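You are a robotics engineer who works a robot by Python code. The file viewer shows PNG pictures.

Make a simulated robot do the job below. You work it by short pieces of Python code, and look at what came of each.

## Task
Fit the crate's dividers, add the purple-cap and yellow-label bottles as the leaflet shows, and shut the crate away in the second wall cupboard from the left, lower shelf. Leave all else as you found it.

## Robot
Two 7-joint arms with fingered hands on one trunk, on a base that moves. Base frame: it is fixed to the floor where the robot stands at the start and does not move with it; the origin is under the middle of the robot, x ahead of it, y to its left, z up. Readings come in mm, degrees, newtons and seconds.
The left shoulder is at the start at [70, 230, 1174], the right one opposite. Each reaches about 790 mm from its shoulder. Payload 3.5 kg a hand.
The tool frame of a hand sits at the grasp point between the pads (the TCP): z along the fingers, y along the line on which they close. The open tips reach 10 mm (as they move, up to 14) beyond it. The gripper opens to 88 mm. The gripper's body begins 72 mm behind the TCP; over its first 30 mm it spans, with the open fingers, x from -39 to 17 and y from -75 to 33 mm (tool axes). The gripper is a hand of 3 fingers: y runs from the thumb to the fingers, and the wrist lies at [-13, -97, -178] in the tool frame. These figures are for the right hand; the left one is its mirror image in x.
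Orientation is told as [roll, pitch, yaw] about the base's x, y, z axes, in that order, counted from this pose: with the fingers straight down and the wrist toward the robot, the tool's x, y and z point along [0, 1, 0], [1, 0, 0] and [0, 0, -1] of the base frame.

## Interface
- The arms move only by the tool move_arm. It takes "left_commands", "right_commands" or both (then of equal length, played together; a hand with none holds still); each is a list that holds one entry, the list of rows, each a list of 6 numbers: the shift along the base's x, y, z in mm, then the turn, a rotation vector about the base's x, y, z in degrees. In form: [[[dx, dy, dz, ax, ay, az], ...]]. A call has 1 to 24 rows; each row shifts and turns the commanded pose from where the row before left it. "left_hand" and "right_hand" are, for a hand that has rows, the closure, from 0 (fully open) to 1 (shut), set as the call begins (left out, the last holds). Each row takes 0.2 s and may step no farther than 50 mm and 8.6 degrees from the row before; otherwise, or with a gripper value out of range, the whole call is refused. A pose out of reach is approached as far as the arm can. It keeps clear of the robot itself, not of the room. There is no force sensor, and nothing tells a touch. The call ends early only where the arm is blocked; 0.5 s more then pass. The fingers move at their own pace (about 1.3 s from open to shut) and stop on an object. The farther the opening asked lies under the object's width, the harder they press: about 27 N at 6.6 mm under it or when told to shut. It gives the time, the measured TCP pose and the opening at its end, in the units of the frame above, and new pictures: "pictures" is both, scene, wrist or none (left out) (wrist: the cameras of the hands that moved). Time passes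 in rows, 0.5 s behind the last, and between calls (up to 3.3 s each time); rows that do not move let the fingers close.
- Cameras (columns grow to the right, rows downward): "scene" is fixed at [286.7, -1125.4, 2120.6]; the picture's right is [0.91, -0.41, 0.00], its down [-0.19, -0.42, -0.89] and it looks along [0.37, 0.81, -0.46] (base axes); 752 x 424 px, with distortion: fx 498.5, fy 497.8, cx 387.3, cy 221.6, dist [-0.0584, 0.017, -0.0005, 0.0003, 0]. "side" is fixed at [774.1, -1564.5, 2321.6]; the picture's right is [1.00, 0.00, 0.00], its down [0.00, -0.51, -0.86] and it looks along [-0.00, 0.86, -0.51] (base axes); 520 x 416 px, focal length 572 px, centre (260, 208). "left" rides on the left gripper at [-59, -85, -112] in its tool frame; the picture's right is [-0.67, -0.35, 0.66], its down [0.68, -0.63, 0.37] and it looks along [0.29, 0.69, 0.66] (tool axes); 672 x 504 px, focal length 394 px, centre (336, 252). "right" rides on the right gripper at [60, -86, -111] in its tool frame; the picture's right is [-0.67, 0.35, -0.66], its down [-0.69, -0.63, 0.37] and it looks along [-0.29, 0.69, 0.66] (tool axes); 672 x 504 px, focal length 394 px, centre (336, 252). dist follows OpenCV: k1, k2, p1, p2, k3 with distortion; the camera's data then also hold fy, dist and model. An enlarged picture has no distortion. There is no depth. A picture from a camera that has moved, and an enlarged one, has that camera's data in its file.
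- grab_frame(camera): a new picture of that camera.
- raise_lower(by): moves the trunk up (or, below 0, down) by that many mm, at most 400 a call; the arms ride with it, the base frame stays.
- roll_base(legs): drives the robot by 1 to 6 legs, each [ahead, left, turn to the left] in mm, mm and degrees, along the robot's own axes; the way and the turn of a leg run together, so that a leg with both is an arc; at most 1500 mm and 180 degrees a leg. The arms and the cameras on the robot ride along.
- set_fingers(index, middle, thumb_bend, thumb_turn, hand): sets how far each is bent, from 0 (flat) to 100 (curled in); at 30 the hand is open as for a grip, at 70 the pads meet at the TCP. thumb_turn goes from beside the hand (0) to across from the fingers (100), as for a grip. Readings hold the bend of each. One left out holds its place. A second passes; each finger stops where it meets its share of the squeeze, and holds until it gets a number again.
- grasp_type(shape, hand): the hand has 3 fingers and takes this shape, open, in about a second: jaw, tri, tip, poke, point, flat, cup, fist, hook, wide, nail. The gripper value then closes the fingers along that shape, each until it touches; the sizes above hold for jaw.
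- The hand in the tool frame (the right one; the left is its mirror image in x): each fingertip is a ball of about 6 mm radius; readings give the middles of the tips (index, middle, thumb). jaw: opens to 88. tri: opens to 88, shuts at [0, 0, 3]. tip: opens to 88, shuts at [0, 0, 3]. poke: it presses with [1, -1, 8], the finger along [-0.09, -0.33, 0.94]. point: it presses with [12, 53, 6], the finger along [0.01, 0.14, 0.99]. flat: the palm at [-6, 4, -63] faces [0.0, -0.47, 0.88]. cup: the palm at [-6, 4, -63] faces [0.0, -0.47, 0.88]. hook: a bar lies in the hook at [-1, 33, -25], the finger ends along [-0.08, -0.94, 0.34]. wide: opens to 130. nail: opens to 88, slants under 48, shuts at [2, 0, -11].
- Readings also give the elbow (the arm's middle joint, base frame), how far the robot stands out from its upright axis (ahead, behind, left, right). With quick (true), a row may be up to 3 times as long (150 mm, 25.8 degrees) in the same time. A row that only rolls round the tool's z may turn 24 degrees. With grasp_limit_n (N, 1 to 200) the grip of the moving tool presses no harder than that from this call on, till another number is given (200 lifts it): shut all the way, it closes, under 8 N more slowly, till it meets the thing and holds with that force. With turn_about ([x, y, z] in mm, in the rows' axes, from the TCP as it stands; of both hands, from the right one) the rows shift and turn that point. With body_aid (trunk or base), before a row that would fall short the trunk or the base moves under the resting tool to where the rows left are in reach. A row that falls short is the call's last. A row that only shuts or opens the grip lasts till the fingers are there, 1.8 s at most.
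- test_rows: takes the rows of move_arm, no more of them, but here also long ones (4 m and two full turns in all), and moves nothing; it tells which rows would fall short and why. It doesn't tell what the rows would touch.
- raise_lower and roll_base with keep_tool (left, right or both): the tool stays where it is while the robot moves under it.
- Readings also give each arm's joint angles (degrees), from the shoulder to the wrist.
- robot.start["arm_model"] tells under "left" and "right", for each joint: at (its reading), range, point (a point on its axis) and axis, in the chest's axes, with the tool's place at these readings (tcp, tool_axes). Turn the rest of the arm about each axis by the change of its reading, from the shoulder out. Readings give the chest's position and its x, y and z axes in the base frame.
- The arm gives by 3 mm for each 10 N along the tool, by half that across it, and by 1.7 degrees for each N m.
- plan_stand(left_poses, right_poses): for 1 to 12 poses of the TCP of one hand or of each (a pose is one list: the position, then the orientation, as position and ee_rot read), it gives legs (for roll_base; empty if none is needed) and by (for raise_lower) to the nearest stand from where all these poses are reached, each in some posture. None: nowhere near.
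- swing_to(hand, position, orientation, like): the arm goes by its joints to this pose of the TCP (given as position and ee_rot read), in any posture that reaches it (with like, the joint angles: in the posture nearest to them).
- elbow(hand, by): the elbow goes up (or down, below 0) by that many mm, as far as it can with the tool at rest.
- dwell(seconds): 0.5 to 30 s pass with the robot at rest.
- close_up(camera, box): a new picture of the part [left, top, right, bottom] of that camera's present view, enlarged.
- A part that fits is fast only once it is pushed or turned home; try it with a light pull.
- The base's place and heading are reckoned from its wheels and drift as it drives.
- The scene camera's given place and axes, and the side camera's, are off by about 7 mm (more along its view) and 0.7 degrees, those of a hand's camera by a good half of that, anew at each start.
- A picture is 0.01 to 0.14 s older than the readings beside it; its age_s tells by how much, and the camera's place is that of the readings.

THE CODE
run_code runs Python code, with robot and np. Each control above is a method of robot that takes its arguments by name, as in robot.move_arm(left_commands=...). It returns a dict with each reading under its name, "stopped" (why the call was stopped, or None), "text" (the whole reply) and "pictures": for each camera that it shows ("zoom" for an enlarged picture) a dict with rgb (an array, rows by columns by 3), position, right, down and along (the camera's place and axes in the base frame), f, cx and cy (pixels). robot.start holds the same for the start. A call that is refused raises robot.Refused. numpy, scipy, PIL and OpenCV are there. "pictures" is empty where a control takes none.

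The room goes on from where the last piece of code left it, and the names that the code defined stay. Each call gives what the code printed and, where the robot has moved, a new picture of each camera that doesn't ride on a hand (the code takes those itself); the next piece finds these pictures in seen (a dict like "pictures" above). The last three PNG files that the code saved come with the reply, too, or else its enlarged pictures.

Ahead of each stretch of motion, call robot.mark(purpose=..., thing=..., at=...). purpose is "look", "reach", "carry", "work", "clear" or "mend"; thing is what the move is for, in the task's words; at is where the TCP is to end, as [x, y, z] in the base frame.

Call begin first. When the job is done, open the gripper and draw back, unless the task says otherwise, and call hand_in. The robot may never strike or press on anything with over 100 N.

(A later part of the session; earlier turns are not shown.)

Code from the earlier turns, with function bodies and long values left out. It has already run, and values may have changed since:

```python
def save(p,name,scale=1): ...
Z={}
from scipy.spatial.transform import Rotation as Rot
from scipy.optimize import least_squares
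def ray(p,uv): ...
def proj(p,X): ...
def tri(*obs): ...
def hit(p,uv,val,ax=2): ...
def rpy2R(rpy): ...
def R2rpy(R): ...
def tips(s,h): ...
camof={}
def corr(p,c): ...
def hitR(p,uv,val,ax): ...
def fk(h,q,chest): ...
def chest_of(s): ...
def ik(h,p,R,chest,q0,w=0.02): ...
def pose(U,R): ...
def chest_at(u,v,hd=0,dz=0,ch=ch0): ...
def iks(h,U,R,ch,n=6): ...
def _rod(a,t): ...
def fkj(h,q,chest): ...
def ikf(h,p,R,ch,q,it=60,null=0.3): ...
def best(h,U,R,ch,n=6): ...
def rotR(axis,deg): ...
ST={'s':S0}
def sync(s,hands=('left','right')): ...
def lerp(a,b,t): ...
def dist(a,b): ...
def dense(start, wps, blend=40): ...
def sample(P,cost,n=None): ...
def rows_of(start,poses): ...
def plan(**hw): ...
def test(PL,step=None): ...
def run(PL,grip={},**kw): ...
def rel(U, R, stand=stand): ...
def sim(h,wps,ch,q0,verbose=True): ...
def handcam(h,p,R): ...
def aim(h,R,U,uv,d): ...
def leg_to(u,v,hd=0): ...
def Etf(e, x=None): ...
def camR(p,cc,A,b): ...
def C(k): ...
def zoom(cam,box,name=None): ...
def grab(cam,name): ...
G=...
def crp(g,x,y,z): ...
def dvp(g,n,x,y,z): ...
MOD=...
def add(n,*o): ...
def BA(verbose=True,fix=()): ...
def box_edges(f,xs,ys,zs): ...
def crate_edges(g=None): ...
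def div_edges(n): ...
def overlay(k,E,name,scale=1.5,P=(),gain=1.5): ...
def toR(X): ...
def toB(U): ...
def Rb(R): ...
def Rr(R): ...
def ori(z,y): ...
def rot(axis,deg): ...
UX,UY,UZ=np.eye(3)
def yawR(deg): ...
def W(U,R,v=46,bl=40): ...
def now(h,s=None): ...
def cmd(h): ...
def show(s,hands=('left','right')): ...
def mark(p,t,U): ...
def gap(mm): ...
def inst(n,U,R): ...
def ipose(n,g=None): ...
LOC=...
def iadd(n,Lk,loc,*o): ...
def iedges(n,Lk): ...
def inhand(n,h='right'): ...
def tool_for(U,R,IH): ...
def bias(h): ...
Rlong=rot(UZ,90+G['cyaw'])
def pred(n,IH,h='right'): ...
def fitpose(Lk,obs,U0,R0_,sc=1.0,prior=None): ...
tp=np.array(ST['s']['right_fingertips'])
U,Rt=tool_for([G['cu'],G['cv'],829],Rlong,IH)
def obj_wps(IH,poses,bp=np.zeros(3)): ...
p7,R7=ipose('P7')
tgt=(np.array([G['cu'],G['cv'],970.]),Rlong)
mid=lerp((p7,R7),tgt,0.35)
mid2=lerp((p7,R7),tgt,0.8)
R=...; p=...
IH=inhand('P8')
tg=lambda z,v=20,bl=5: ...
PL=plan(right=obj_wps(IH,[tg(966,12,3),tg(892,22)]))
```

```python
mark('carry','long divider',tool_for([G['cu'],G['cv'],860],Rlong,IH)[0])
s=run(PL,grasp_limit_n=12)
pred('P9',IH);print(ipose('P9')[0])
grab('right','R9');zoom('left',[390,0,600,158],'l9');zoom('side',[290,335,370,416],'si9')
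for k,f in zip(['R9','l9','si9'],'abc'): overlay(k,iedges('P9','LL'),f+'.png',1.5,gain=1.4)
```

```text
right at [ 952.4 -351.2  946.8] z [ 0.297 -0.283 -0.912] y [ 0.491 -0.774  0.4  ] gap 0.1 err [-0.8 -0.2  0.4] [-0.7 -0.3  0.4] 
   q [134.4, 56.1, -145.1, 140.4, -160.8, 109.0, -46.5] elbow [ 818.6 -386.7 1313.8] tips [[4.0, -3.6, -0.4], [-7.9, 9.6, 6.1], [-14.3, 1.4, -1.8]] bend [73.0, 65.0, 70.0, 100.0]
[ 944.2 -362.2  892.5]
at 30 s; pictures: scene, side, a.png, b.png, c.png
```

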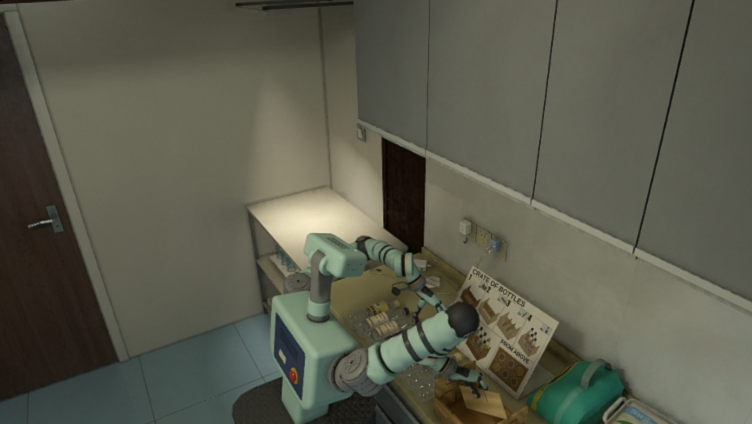

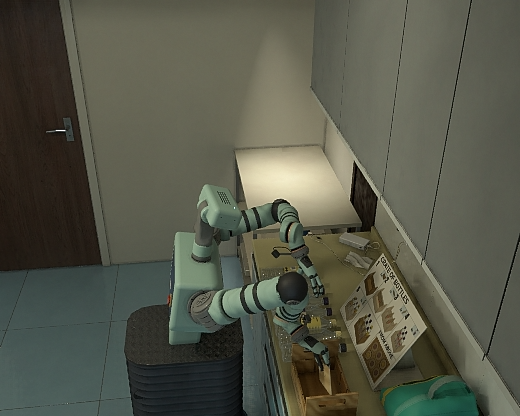

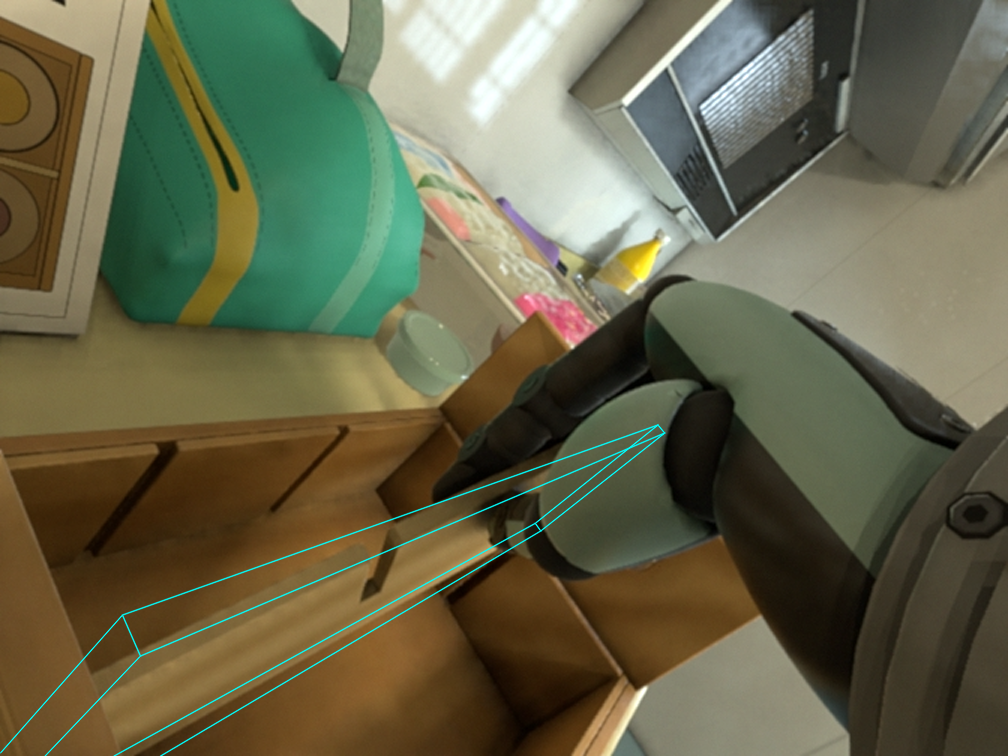

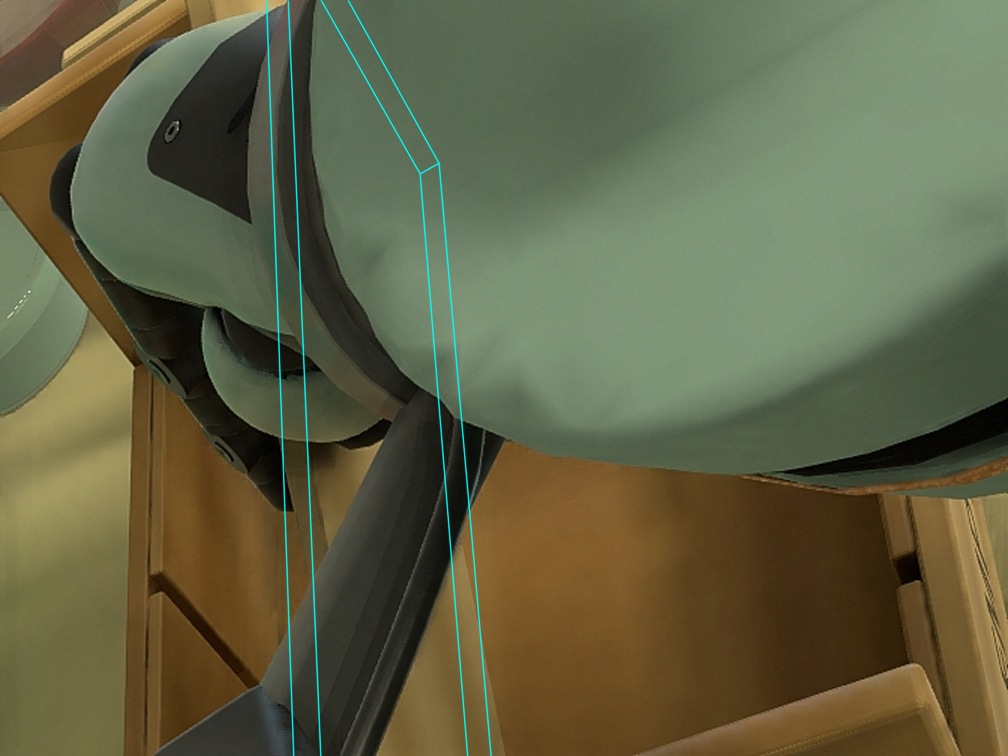

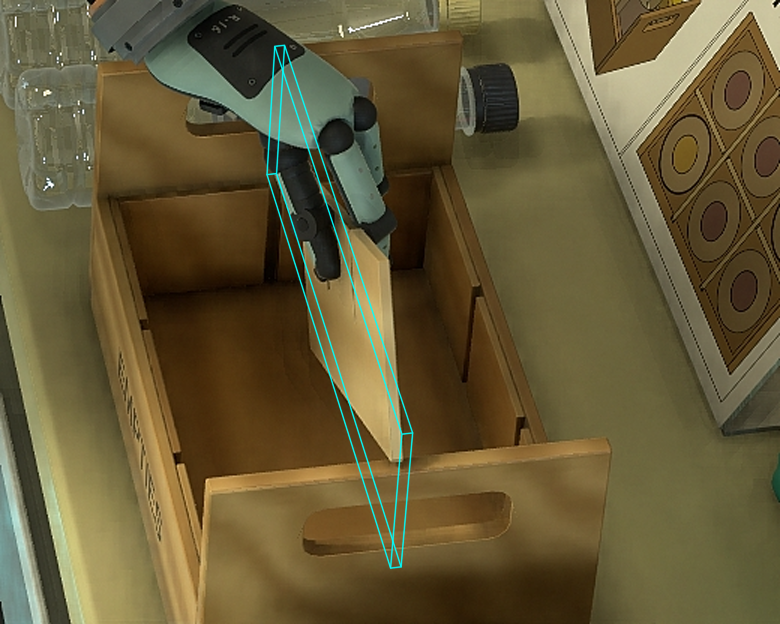

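```python
zoom('scene',[425,350,545,424],'sc9');zoom('side',[295,345,365,410],'si9b');zoom('right',[40,290,400,504],'r9b')
save(Z['sc9'],'a.png',1.5);save(Z['si9b'],'b.png',1.5);overlay('r9b',[],'c.png',1.5)
```

```text
at 30 s; pictures: a.png, b.png, c.png
```

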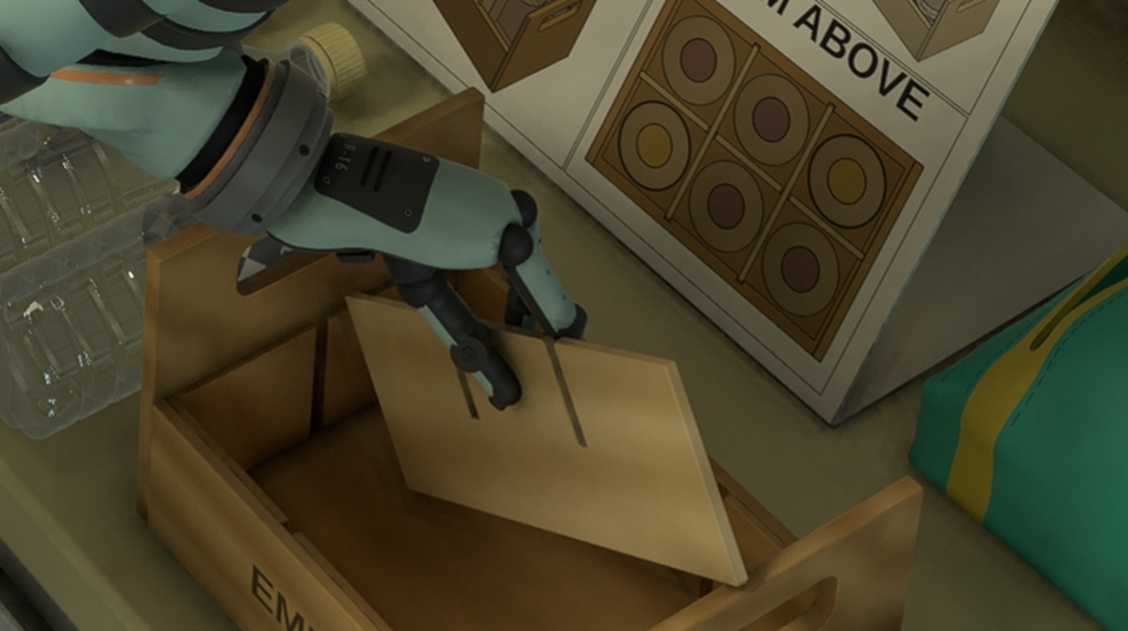

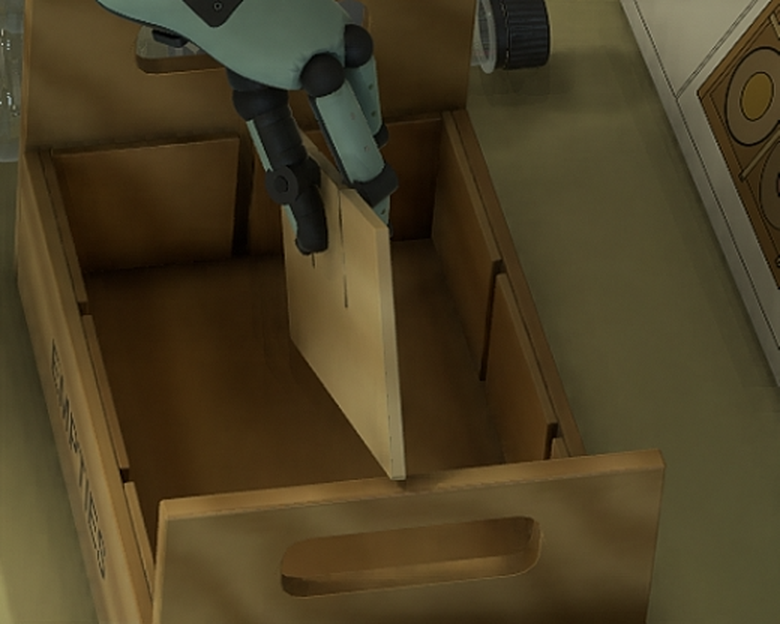

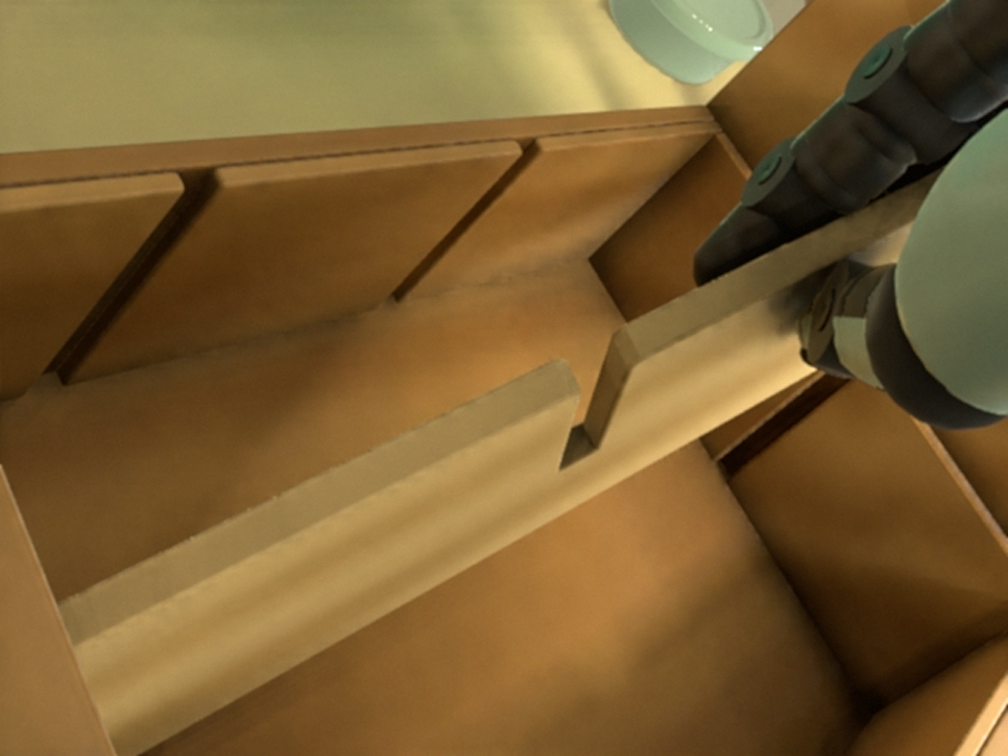

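```python
def fitcrate(obs,sc=1.0,update=True):
    cs={c:C(c) for c,_,_ in obs}
    def res(x):
        g=dict(G);g['cu'],g['cv'],g['cyaw']=x;r=[]
        for c,n,uv in obs:
            P=MOD[n](g);d=np.linalg.norm(P-cs[c]['position'])
            r+=list((proj(cs[c],P)[0]-np.array(uv)/sc)/np.hypot(1.8,0.45*cs[c]['f']/d))
        return np.array(r)
    s=least_squares(res,[G['cu'],G['cv'],G['cyaw']],loss='soft_l1');print('crate',np.array2string(s.x,precision=2),'res',np.round(s.fun,1))
    if update: G['cu'],G['cv'],G['cyaw']=map(float,s.x)
G0=dict(G)
fitcrate([('r9b','gB2t',(199,190)),('r9b','gB1t',(531,152)),('r9b','fBR',(590,260)),('r9b','tBR',(717,136)),('r9b','gRb',(725,468)),('r9b','gB1b',(396,299)),('si9b','gLt',(246,139)),('si9b','gLb',(240,254)),('si9b','RtfI',(161,501)),('si9b','RtbI',(660,450)),('sc9','RtbI',(911,476)),('sc9','LtbO',(474,87)),('sc9','LbfO',(136,510))],sc=1.5)
p,R=fitpose('LL',[('sc9','t+',(345,298)),('sc9','b+',(408,488)),('sc9','b-',(736,587)),('sc9','t-',(668,367)),('sc9','s+d',(475,417)),('sc9','s-d',(582,444)),('si9b','b+',(291,338)),('si9b','b-',(394,480)),('si9b','t-',(376,229)),('si9b','s-d',(346,307)),('r9b','s+d',(578,458)),('r9b','s+o',(578,396)),('r9b','s+i',(638,362))],[944,-370,900],rot(UX,-30)@Rlong,sc=1.5)
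inst('P9',p,R);print(p,np.degrees(Rot.from_matrix(R@Rlong.T).as_rotvec()));print(np.array2string(R,precision=3))
for l in ['b+','b-','t+','t-']: print(l,p+R@np.array(LOC[l](G,G['LL'])))
IH=inhand('P9');print('tips in plate frame',(np.array(ST['s']['right_fingertips'])-IH[0])@IH[1])
Rlong=rot(UZ,90+G['cyaw'])
U,Rt=tool_for([G['cu'],G['cv'],829],Rlong,IH);print(U,np.array2string(Rt,precision=2))
print('wrist',U+Rt@[-13,-97,-178],'cam',U+Rt@[60,-86,-111],'ring',U+Rt@[-12,-72,-92])
```

```text
crate [ 944.41 -362.51    0.09] res [ 2.  -0.5  0.5 -0.   0.4 -2.4 -0.4 -1.4 -0.1 -0.4 -1.5  0.7  0.4 -0.6 -0.4 -0.8 -0.3  0.5 -0.7  0.3 -1.1  0.3 -0.5 -0.1  0.  -0.4]
res [ 0.4  0.1 -0.  -0.5  0.5 -1.4 -0.8  0.1  0.5  0.6  0.5  0.6 -0.6 -0.9 -0.4 -1.1 -0.   0.6  0.4  0.6  0.1  0.4  0.3 -0.6 -0.5  0.4]
[ 946.6 -391.6  901.1] [-35.9  -0.4  -4.2]
[[ 0.065 -0.998  0.015]
 [ 0.807  0.062  0.587]
 [-0.586 -0.026  0.81 ]]
b+ [ 951.7 -301.9  836. ]
b- [ 937.2 -481.1  966. ]
t+ [ 952.8 -257.4  897.4]
t- [ 938.3 -436.5 1027.5]
tips in plate frame [[10.9 -5.5 63.3]
 [-3.3 -5.3 50.9]
 [-2.1  6.5 56.3]]
[ 948.9 -356.3  889.9] [[ 0.78  0.55  0.29]
 [ 0.46 -0.83  0.33]
 [ 0.42 -0.12 -0.9 ]]
wrist [ 833.8 -340.1 1056.5] cam [ 916.5 -293.8 1025.4] ring [ 873.2 -332.2  976.4]
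at 30 s; pictures: none, as the robot has not moved
```

```python
p9,R9=ipose('P9')
def by_corner(B,R): return np.array(B)-R@np.array([-G['LL'],0,0])
Rm=lambda f:lerp((p9,R9),(p9,Rlong),f)[1]
wp=[(by_corner([941,-490,976],Rm(0.12)),Rm(0.12),25,10),(by_corner([943,-493,976],Rm(0.45)),Rm(0.45),30,10),(by_corner([944,-490,976],Rm(0.75)),Rm(0.75),30,10),(by_corner([944.3,-478,974],Rm(0.98)),Rm(0.98),20,6),(np.array([G['cu'],G['cv'],966]),Rlong,12,0)]
PL=plan(right=obj_wps(IH,wp))
for a,b in PL['right']:
    tp,tR=toR(a),Rr(b);pp,RR=tp+tR@IH[0],tR@IH[1]
    print(*[(pp+RR@np.array(LOC[l](G,G['LL'])))[1:] for l in('b-','b+','t+')])
if test(PL):
    mark('mend','long divider',tool_for([G['cu'],G['cv'],966],Rlong,IH)[0])
    s=run(PL)
    pred('P10',IH);print(ipose('P10')[0])
    zoom('scene',[425,345,555,424],'sc10');zoom('left',[340,0,570,173],'l10');zoom('side',[290,335,370,416],'si10');grab('right','R10')
    for k,f in zip(['R10','l10','si10'],'abc'): overlay(k,iedges('P10','LL')+crate_edges(),f+'.png',1.5,gain=1.3)
```

```text
[-485.3  969.9] [-300.8  847.5] [-259.   910.8]
[-491.2  976. ] [-296.6  870.1] [-260.4  936.7]
[-492.6  976. ] [-288.8  888.9] [-259.   958.7]
[-492.7  975.9] [-281.5  908.5] [-258.4  980.8]
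[-491.4  975.9] [-274.6  928.7] [-258.5 1002.9]
[-488.   975.6] [-268.1  946.5] [-258.2 1021.7]
[-482.9  974.6] [-261.6  959.5] [-256.4 1035.2]
[-476.6  971.4] [-254.7  969.4] [-254.  1045.3]
[-473.4  966. ] [-251.6  966. ] [-251.6 1041.9]
9 rows: every row is in reach
right fingertips at the last pose, as now bent (base frame): [[985.0, -225.0, 1028.0], [987.0, -240.0, 1016.0], [975.0, -239.0, 1022.0]]
right at [ 947.7 -356.4 1026. ] z [ 0.298  0.316 -0.901] y [ 0.546 -0.831 -0.111] gap 0.1 err [-1.2 -0.1 -0.9] [-0.5 -0.4 -0.3] 
   q [138.3, 106.0, -126.0, 141.7, -141.7, 86.6, -74.1] elbow [ 643.  -550.8 1246.5] tips [[3.5, -3.0, 0.9], [-9.5, 10.2, 5.9], [-14.1, -0.3, -0.2]] bend [73.0, 64.0, 70.0, 100.0]
[ 943.6 -363.1  965.2]
at 32 s; pictures: scene, side, a.png, b.png, c.png
```

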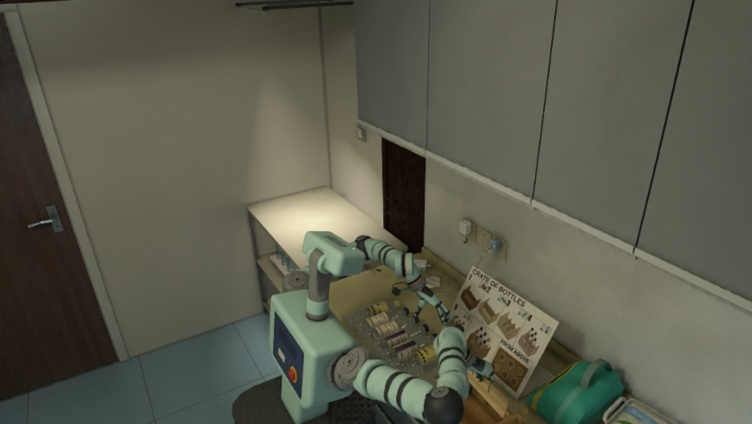

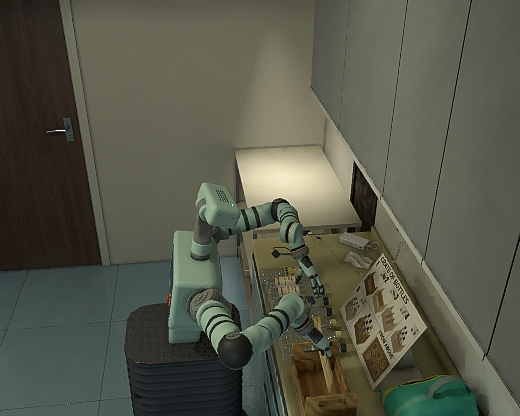

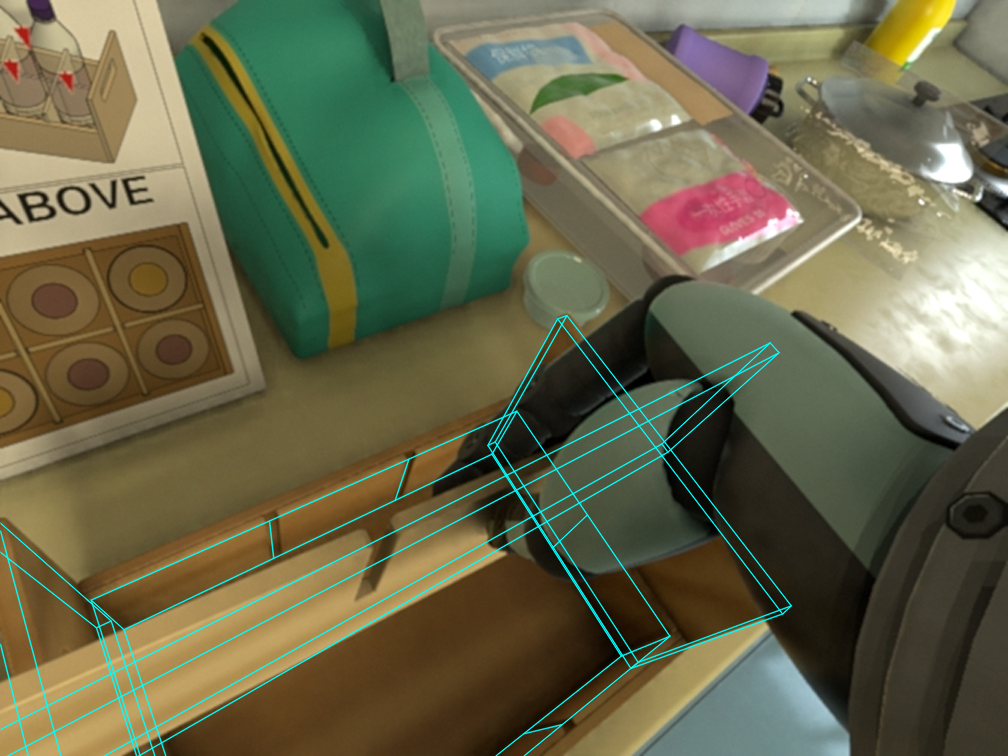

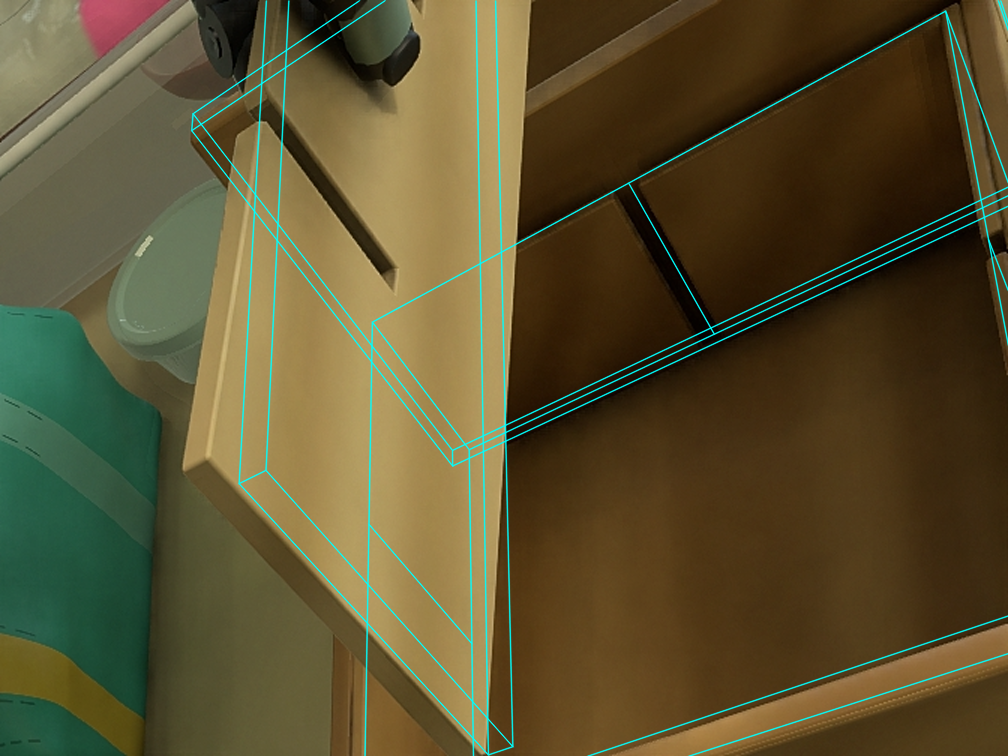

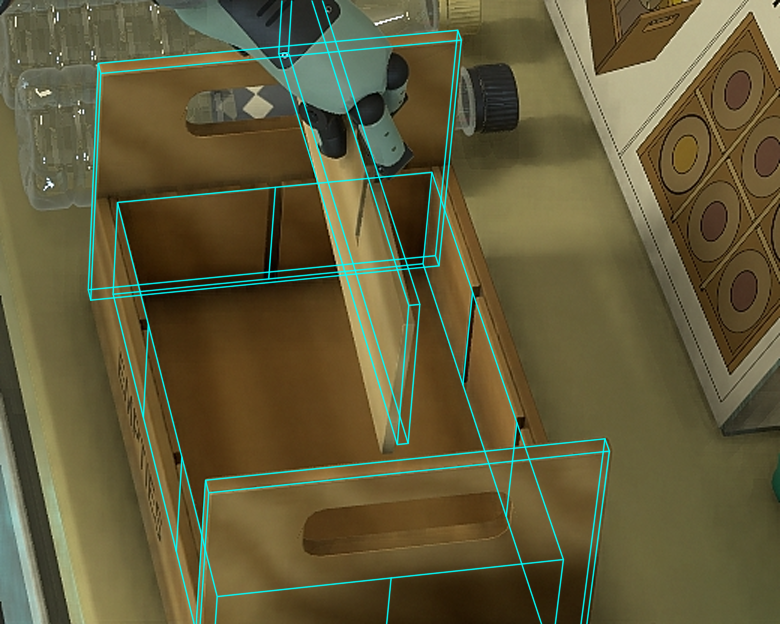

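```python
zoom('left',[350,30,560,188],'l10b');zoom('side',[300,360,360,410],'si10b')
overlay('sc10',[],'a.png',1.5);overlay('l10b',[],'b.png',1.5,gain=1.3);overlay('si10b',[],'c.png',1.5)
```

```text
at 32 s; pictures: a.png, b.png, c.png
```

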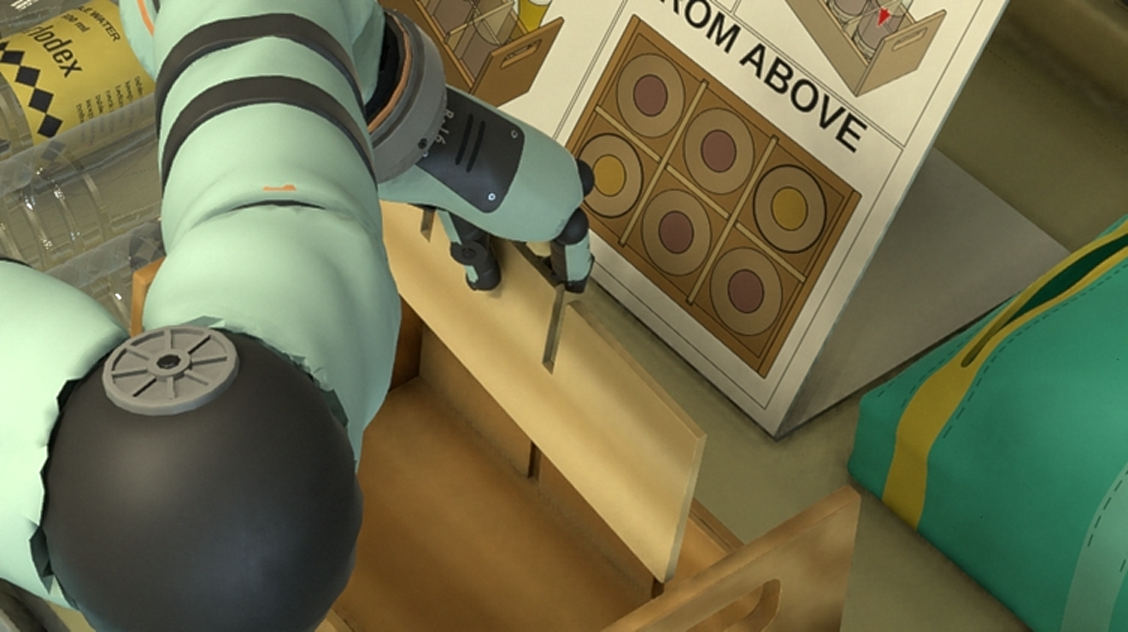

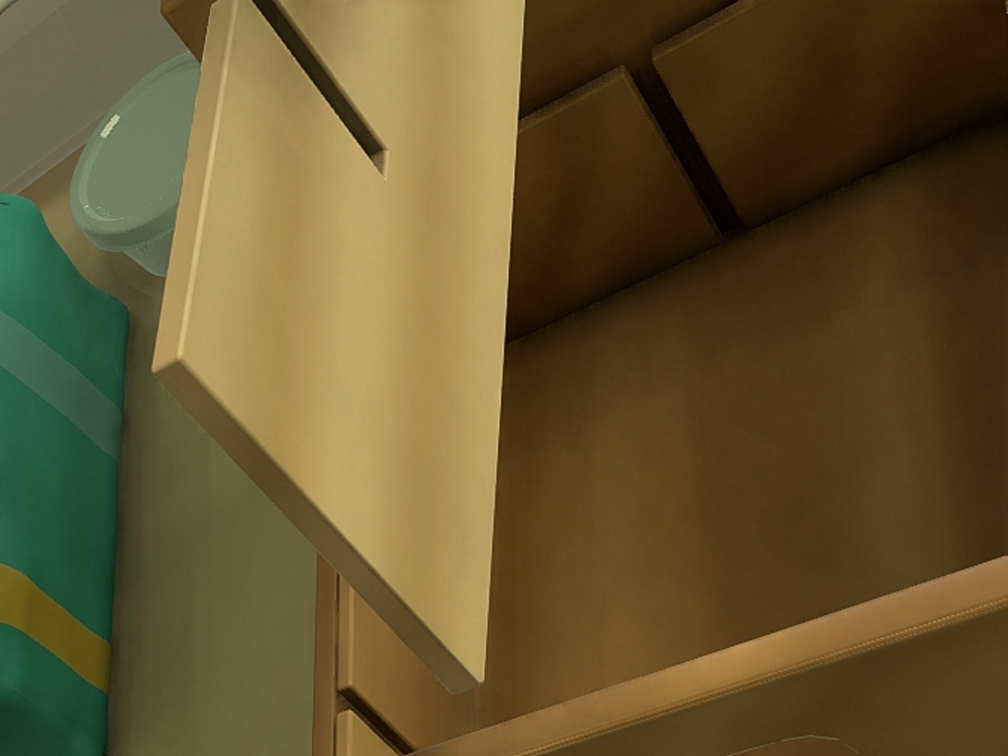

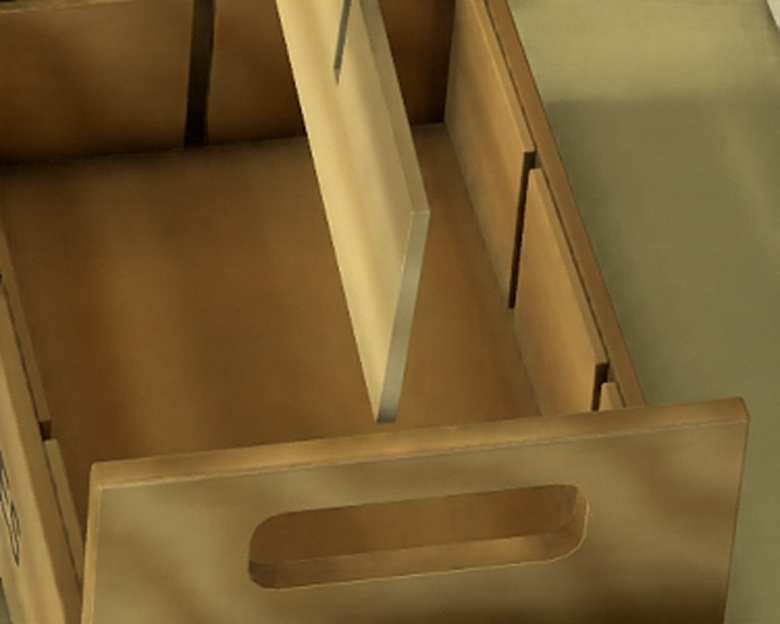

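```python
def joint(Lk,obsP,obsC,U0,R0_,sc=1.5,crate_sig=1.0,upd=True):
    cs={c:C(c) for c,_,_ in obsP+obsC};hc=sorted({camof[c] for c in cs if camof[c] in('left','right')})
    c0=np.array([G['cu'],G['cv'],G['cyaw']])
    def res(x):
        R=Rot.from_rotvec(np.radians(x[3:6])).as_matrix()@R0_;g=dict(G);g['cu'],g['cv'],g['cyaw']=x[6:9];r=list((x[6:9]-c0)/[crate_sig,crate_sig,crate_sig*.4])
        cc={}
        for c in cs:
            if camof[c] in hc:
                i=hc.index(camof[c]);cc[c]=corr(cs[c],x[9+6*i:15+6*i])
            else: cc[c]=cs[c]
        for i in range(len(hc)): r+=list(x[9+6*i:15+6*i]/[1.2,1.2,1.2,.25,.25,.25])
        for c,loc,uv in obsP+obsC:
            P=x[:3]+R@np.array(LOC[loc](G,G[Lk])) if loc in LOC else MOD[loc](g);d=np.linalg.norm(P-cc[c]['position'])
            r+=list((proj(cc[c],P)[0]-np.array(uv)/sc)/np.hypot(1.4,0.35*cc[c]['f']/d))
        return np.array(r)
    s=least_squares(res,np.r_[U0,0,0,0,c0,np.zeros(6*len(hc))],loss='soft_l1');x=s.x
    f=s.fun[3+6*len(hc):].reshape(-1,2)
    print('big',[(c,l,e.round(1).tolist()) for (c,l,_),e in zip(obsP+obsC,f) if np.linalg.norm(e)>1.8]);print('crate',np.array2string(x[6:9],precision=2),'cams',hc,np.array2string(x[9:],precision=2))
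    if upd: G['cu'],G['cv'],G['cyaw']=map(float,x[6:9])
    return x[:3],Rot.from_rotvec(np.radians(x[3:6])).as_matrix()@R0_
p,R=joint('LL',[('l10b','t+',(182,359)),('l10b','t+f',(151,372)),('l10b','b+',(485,683)),('l10b','b+f',(452,696)),('l10b','s+d',(386,162)),('si10b','t-',(413,213)),('si10b','t-f',(430,211)),('si10b','b-',(378,423)),('si10b','b-f',(395,421)),('si10b','s-d',(337,76)),('sc10','t-',(697,439)),('sc10','b-',(664,584)),('sc10','s-d',(547,368)),('sc10','s+d',(425,237)),('R10','s+d',(365,594))],
 [('l10b','gRt',(640,63)),('l10b','gRb',(733,232)),('l10b','RtbI',(161,9)),('l10b','gB2t',(351,699)),('si10b','RtfI',(91,463)),('si10b','RtbI',(741,397)),('si10b','gLb',(195,145)),('si10b','gB2t',(527,161)),('si10b','gB1t',(598,374)),('sc10','RtbI',(849,485))],*ipose('P10'))
Rlong=rot(UZ,90+G['cyaw'])
inst('P10',p,R);print(p,np.degrees(Rot.from_matrix(R@Rlong.T).as_rotvec()))
for l in ['b+','b-','t+','t-']: print(l,p+R@np.array(LOC[l](G,G['LL'])))
print('walls',G['cv']+G['b']-G['te'],G['cv']-G['b']+G['te'],G['z0']+G['He'])
```

```text
big [('si10b', 'gLb', [0.3, -2.2])]
crate [ 945.01 -362.49    0.07] cams ['left', 'right'] [-0.3  -1.55  0.61  0.07 -0.    0.02 -0.87  0.68 -0.41 -0.09 -0.1   0.01]
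[ 942.4 -360.1  964.6] [ 3.3  1.9 -2.1]
b+ [ 944.3 -249.3  971. ]
b- [ 936.2 -470.7  958.4]
t+ [ 946.8 -253.7 1046.7]
t- [ 938.7 -475.1 1034.1]
walls -249.1142432815163 -475.86279928629153 959.253293233979
at 32 s; pictures: none, as the robot has not moved
```

```python
IH=inhand('P10');bp,bR=bias('right')
tg=lambda z,v=20,bl=5,du=0,dv=0:(np.array([G['cu']+du,G['cv']+dv,z]),Rlong,v,bl)
def obj_wps(IH,poses,bp=np.zeros(3),bR=np.eye(3)):
    out=[]
    for U,R,v,bl in poses:
        a,b=tool_for(U,R,IH);out.append(W(a+bp,bR@b,v,bl))
    return out
PL=plan(right=obj_wps(IH,[tg(963,5,1,dv=-.4),tg(950,8,3,dv=-.4),tg(891,20)],bp,bR))
if test(PL):
    mark('carry','long divider',tool_for([G['cu'],G['cv'],829],Rlong,IH)[0])
    s=run(PL)
    pred('P11',IH);print(ipose('P11')[0])
    zoom('scene',[430,355,540,424],'sc11');zoom('left',[400,0,600,150],'l11');zoom('side',[292,345,362,405],'si11');grab('right','R11')
    for k,f in zip(['sc11','l11','si11'],'abc'): overlay(k,[],f+'.png',1.5,gain=1.3)
```

```text
11 rows: every row is in reach
right fingertips at the last pose, as now bent (base frame): [[986.0, -224.0, 953.0], [987.0, -240.0, 942.0], [975.0, -238.0, 947.0]]
right at [ 949.7 -354.5  951.8] z [ 0.309  0.28  -0.909] y [ 0.581 -0.812 -0.052] gap 0.1 err [ 0.5  0.5 -1.3] [-0.3  0.  -0.1] 
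   q [123.5, 98.8, -130.1, 143.5, -160.2, 79.2, -57.2] elbow [ 678.1 -540.6 1245.1] tips [[3.5, -3.0, 0.9], [-9.3, 8.9, 6.2], [-14.7, 0.4, -2.3]] bend [73.0, 64.0, 70.0, 100.0]
[ 946.3 -361.7  890.6]
at 36 s; pictures: scene, side, a.png, b.png, c.png
```

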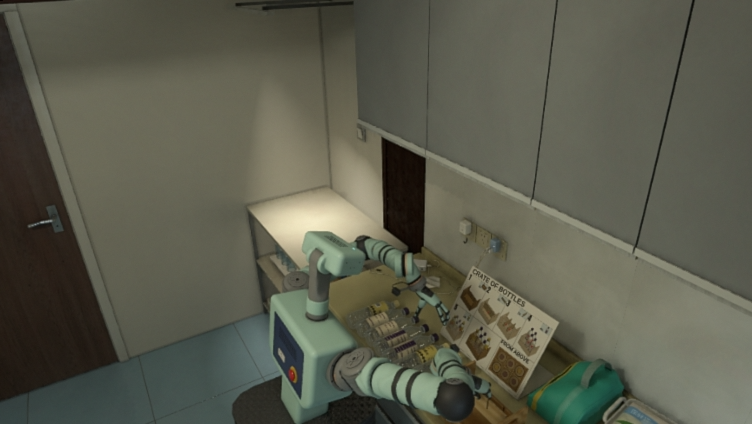

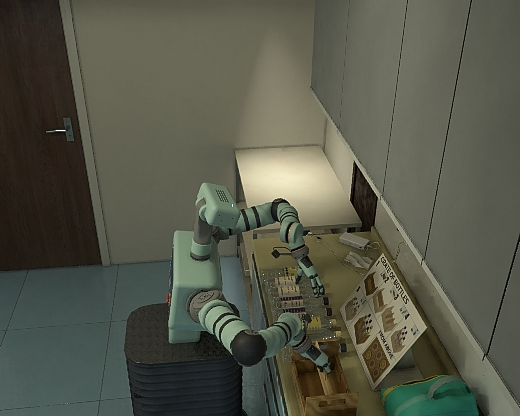

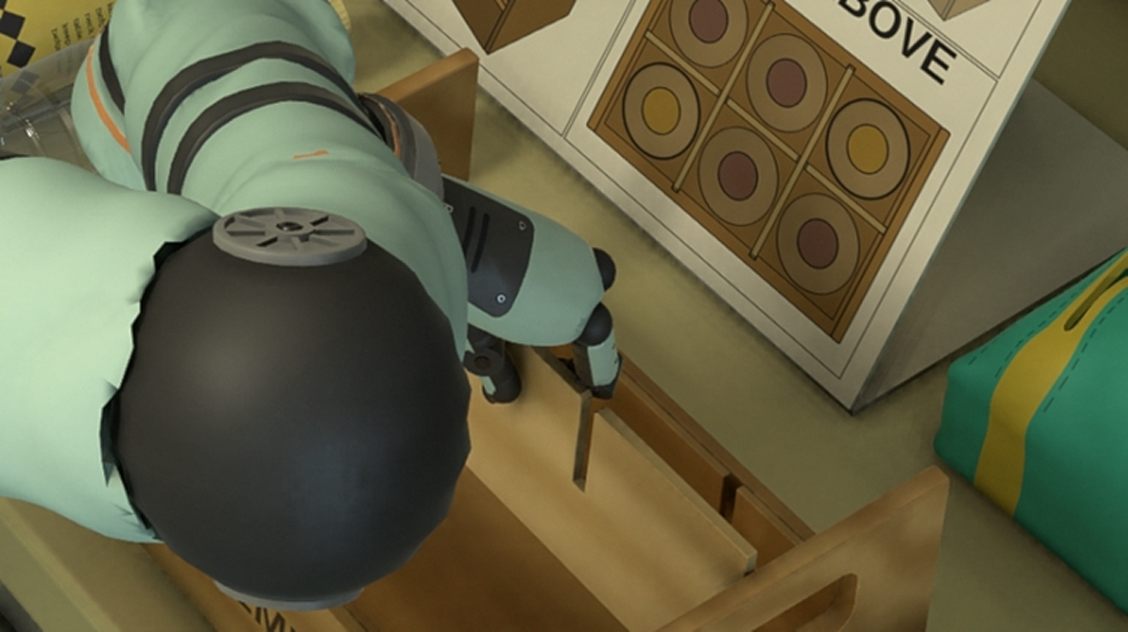

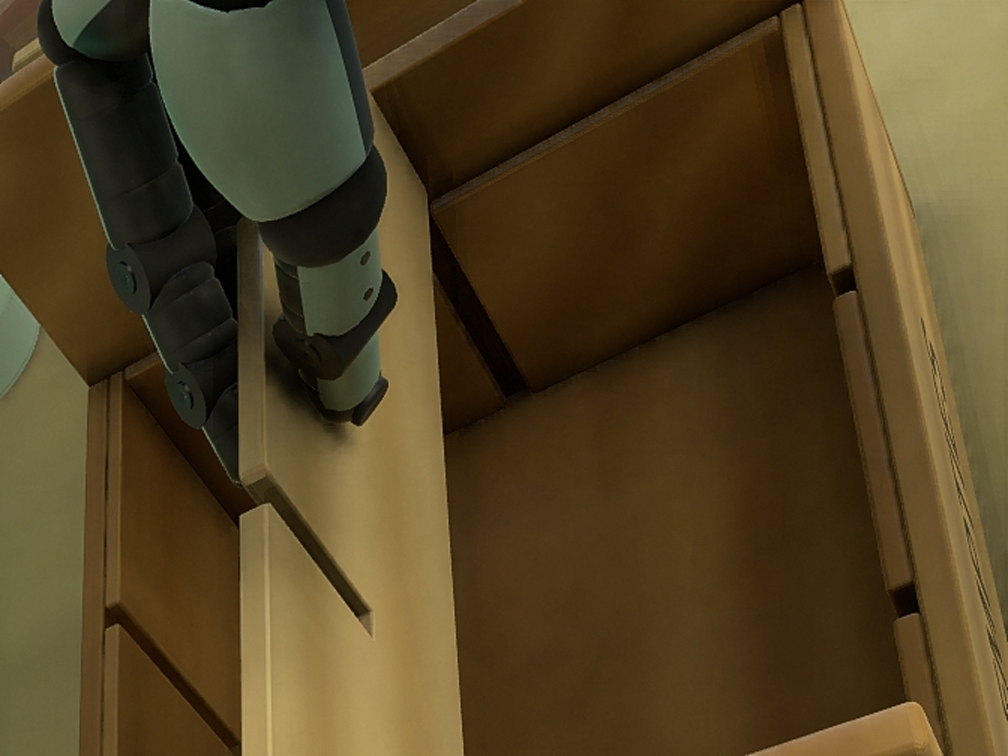

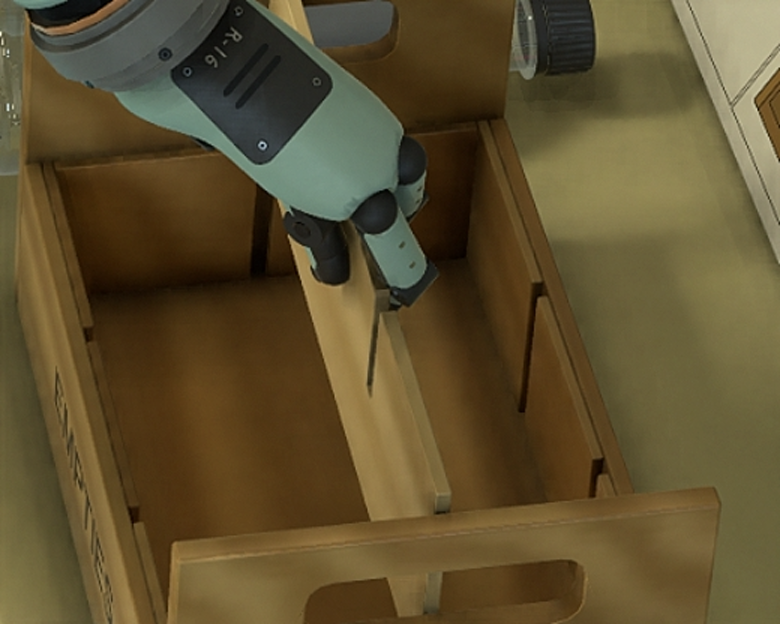

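```python
def joint(Lk,obsP,obsC,U0,R0_,sc=1.5,crate_sig=1.0,upd=True):
    cs={c:C(c) for c,_,_ in obsP+obsC};hc=sorted({camof[c] for c in cs if camof[c] in('left','right')})
    c0=np.array([G['cu'],G['cv'],G['cyaw']])
    def res(x):
        R=Rot.from_rotvec(np.radians(x[3:6])).as_matrix()@R0_;g=dict(G);g['cu'],g['cv'],g['cyaw']=x[6:9];r=list((x[6:9]-c0)/[crate_sig,crate_sig,crate_sig*.4])
        cc={c:(corr(cs[c],x[9+6*hc.index(camof[c]):15+6*hc.index(camof[c])]) if camof[c] in hc else cs[c]) for c in cs}
        for i in range(len(hc)): r+=list(x[9+6*i:15+6*i]/[1.2,1.2,1.2,.25,.25,.25])
        pt=lambda loc:x[:3]+R@np.array(LOC[loc](G,G[Lk])) if loc in LOC else MOD[loc](g)
        for c,loc,uv in obsP+obsC:
            q=cc[c]
            if isinstance(loc,tuple):
                A,B=pt(loc[0]),pt(loc[1]);o,dr=ray(q,np.array(uv)/sc);n=np.cross(B-A,dr);n/=np.linalg.norm(n);d=np.linalg.norm((A+B)/2-o)
                r+=[((A-o)@n)/np.hypot(1.4*d/q['f'],0.3),0]
            else:
                P=pt(loc);d=np.linalg.norm(P-q['position']);r+=list((proj(q,P)[0]-np.array(uv)/sc)/np.hypot(1.4,0.35*q['f']/d))
        return np.array(r+list(x[3:6]/20))
    s=least_squares(res,np.r_[U0,0,0,0,c0,np.zeros(6*len(hc))],loss='soft_l1');x=s.x
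    f=s.fun[3+6*len(hc):-3].reshape(-1,2)
    print('big',[(c,l,e.round(1).tolist()) for (c,l,_),e in zip(obsP+obsC,f) if np.linalg.norm(e)>1.8]);print('crate',np.array2string(x[6:9],precision=2),'cams',hc,np.array2string(x[9:],precision=2))
    if upd: G['cu'],G['cv'],G['cyaw']=map(float,x[6:9])
    return x[:3],Rot.from_rotvec(np.radians(x[3:6])).as_matrix()@R0_
MOD['gRtF']=lambda g:crp(g,-3.3,-g['bi'],g['Hs'])
p,R=joint('LL',[('l11','b-',(428,190)),('l11','s+d',(373,624)),('l11','s+o',(271,503)),('l11',('b-','b+'),(464,750)),('l11',('t-f','t+f'),(241,750)),('l11',('t-f','t+f'),(238,250)),
('si11','t-',(438,498)),('si11','t-f',(451,496)),('si11','s-d',(371,390)),('si11',('b-','b+'),(288,235)),('si11',('b-','b+'),(367,515)),('si11',('t-f','t+f'),(303,20)),('sc11','t-',(749,561)),('sc11','s-d',(579,486)),('sc11',('b-','b+'),(470,468)),('sc11',('b-','b+'),(625,628))],
[('l11','gRtF',(434,211)),('l11','gRb',(517,395)),('l11','gB1t',(120,613)),('l11','gF1t',(838,285)),('l11','gF2t',(897,607)),('l11','tBR',(126,379)),('si11','RtfI',(173,543)),('si11','RtbI',(714,488)),('si11','gLb',(258,276)),('si11','gB2t',(537,290)),('si11','gB1t',(594,468)),('sc11','RtbI',(935,466)),('sc11','LtbO',(467,48))],*ipose('P11'))
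Rlong=rot(UZ,90+G['cyaw'])
inst('P11',p,R);print(p,np.degrees(Rot.from_matrix(R@Rlong.T).as_rotvec()))
for s_ in(1,-1): print(s_,p+R@[s_*G['LL'],0,0]-crp(G,0,s_*G['LL'],G['Hs']))
overlay('R11',iedges('P11','LL'),'a.png',1.5)
```

```text
big [('si11', 's-d', [-0.8, 2.2])]
crate [ 944.75 -362.64    0.09] cams ['left'] [ 0.02 -1.81  0.75  0.05  0.02 -0.01]
[ 943.7 -362.5  890. ] [ 0.3  1.2 -0.2]
1 [-0.7  0.1  5.1]
-1 [-1.4  0.1  3.8]
at 36 s; pictures: a.png
```

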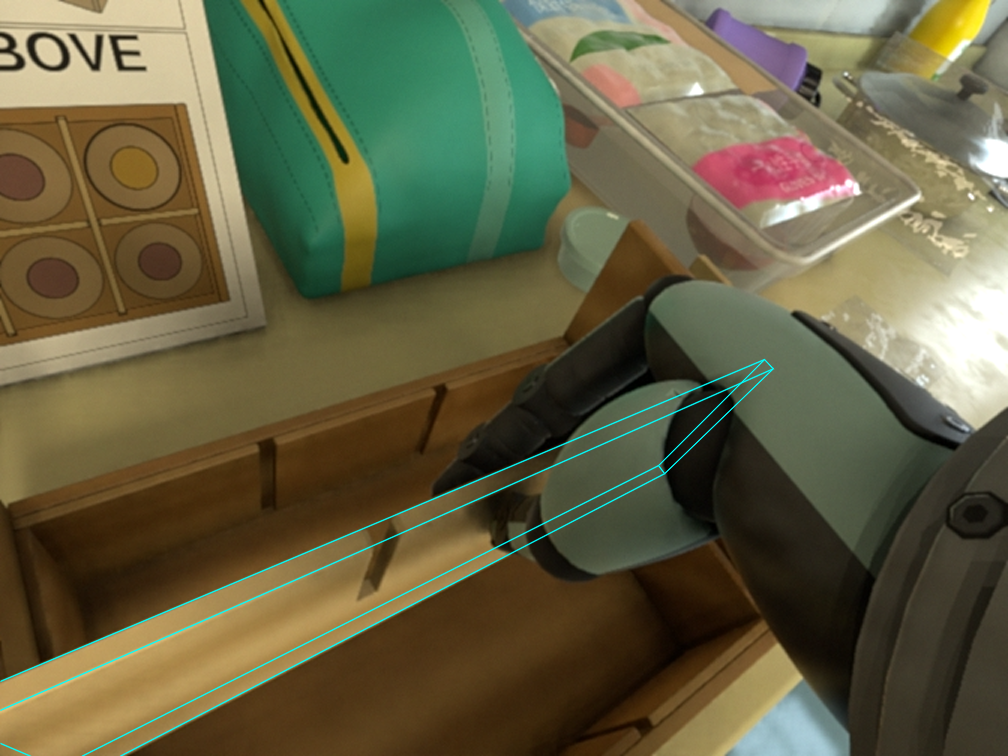

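```python
IH=inhand('P11');bp,bR=bias('right')
test(plan(right=obj_wps(IH,[tg(888.5,3,1),tg(827,10)],bp,bR)))
PL=plan(right=obj_wps(IH,[tg(888.5,3,1),tg(873,6)],bp,bR))
s=run(PL)
pred('P12',IH);print(ipose('P12')[0])
zoom('left',[400,0,600,150],'l12');zoom('side',[292,345,362,405],'si12')
for k,f in zip(['l12','si12'],'abc'): overlay(k,iedges('P12','LL'),f+'.png',1.5,gain=1.3)
```

```text
10 rows: right hand would fall short: row 4, 5, 6, 7, 8, 9 (row 4: joint 4, 5 at its end (1 is at the shoulder); short by 5.0 mm and 0.0 degrees; another posture of the arm reaches the last pose; with body_aid the robot looks for a place from which the rows are in reach)
right fingertips at the last pose, as now bent (base frame): [[986.0, -224.0, 890.0], [987.0, -239.0, 880.0], [975.0, -239.0, 885.0]]
right at [ 948.2 -355.2  936.3] z [ 0.325  0.279 -0.903] y [ 0.59  -0.806 -0.037] gap 0.1 err [-0.7 -0.4  0.1] [-0.2  0.1  0.3] 
   q [68.2, 99.7, -72.7, 144.4, -164.9, 86.8, -64.9] elbow [ 673.4 -559.6 1196.5] tips [[3.5, -3.0, 0.9], [-9.3, 8.9, 6.2], [-14.7, 0.4, -2.3]] bend [73.0, 65.0, 70.0, 100.0]
[ 943.6 -363.5  874.4]
at 38 s; pictures: scene, side, a.png, b.png
```

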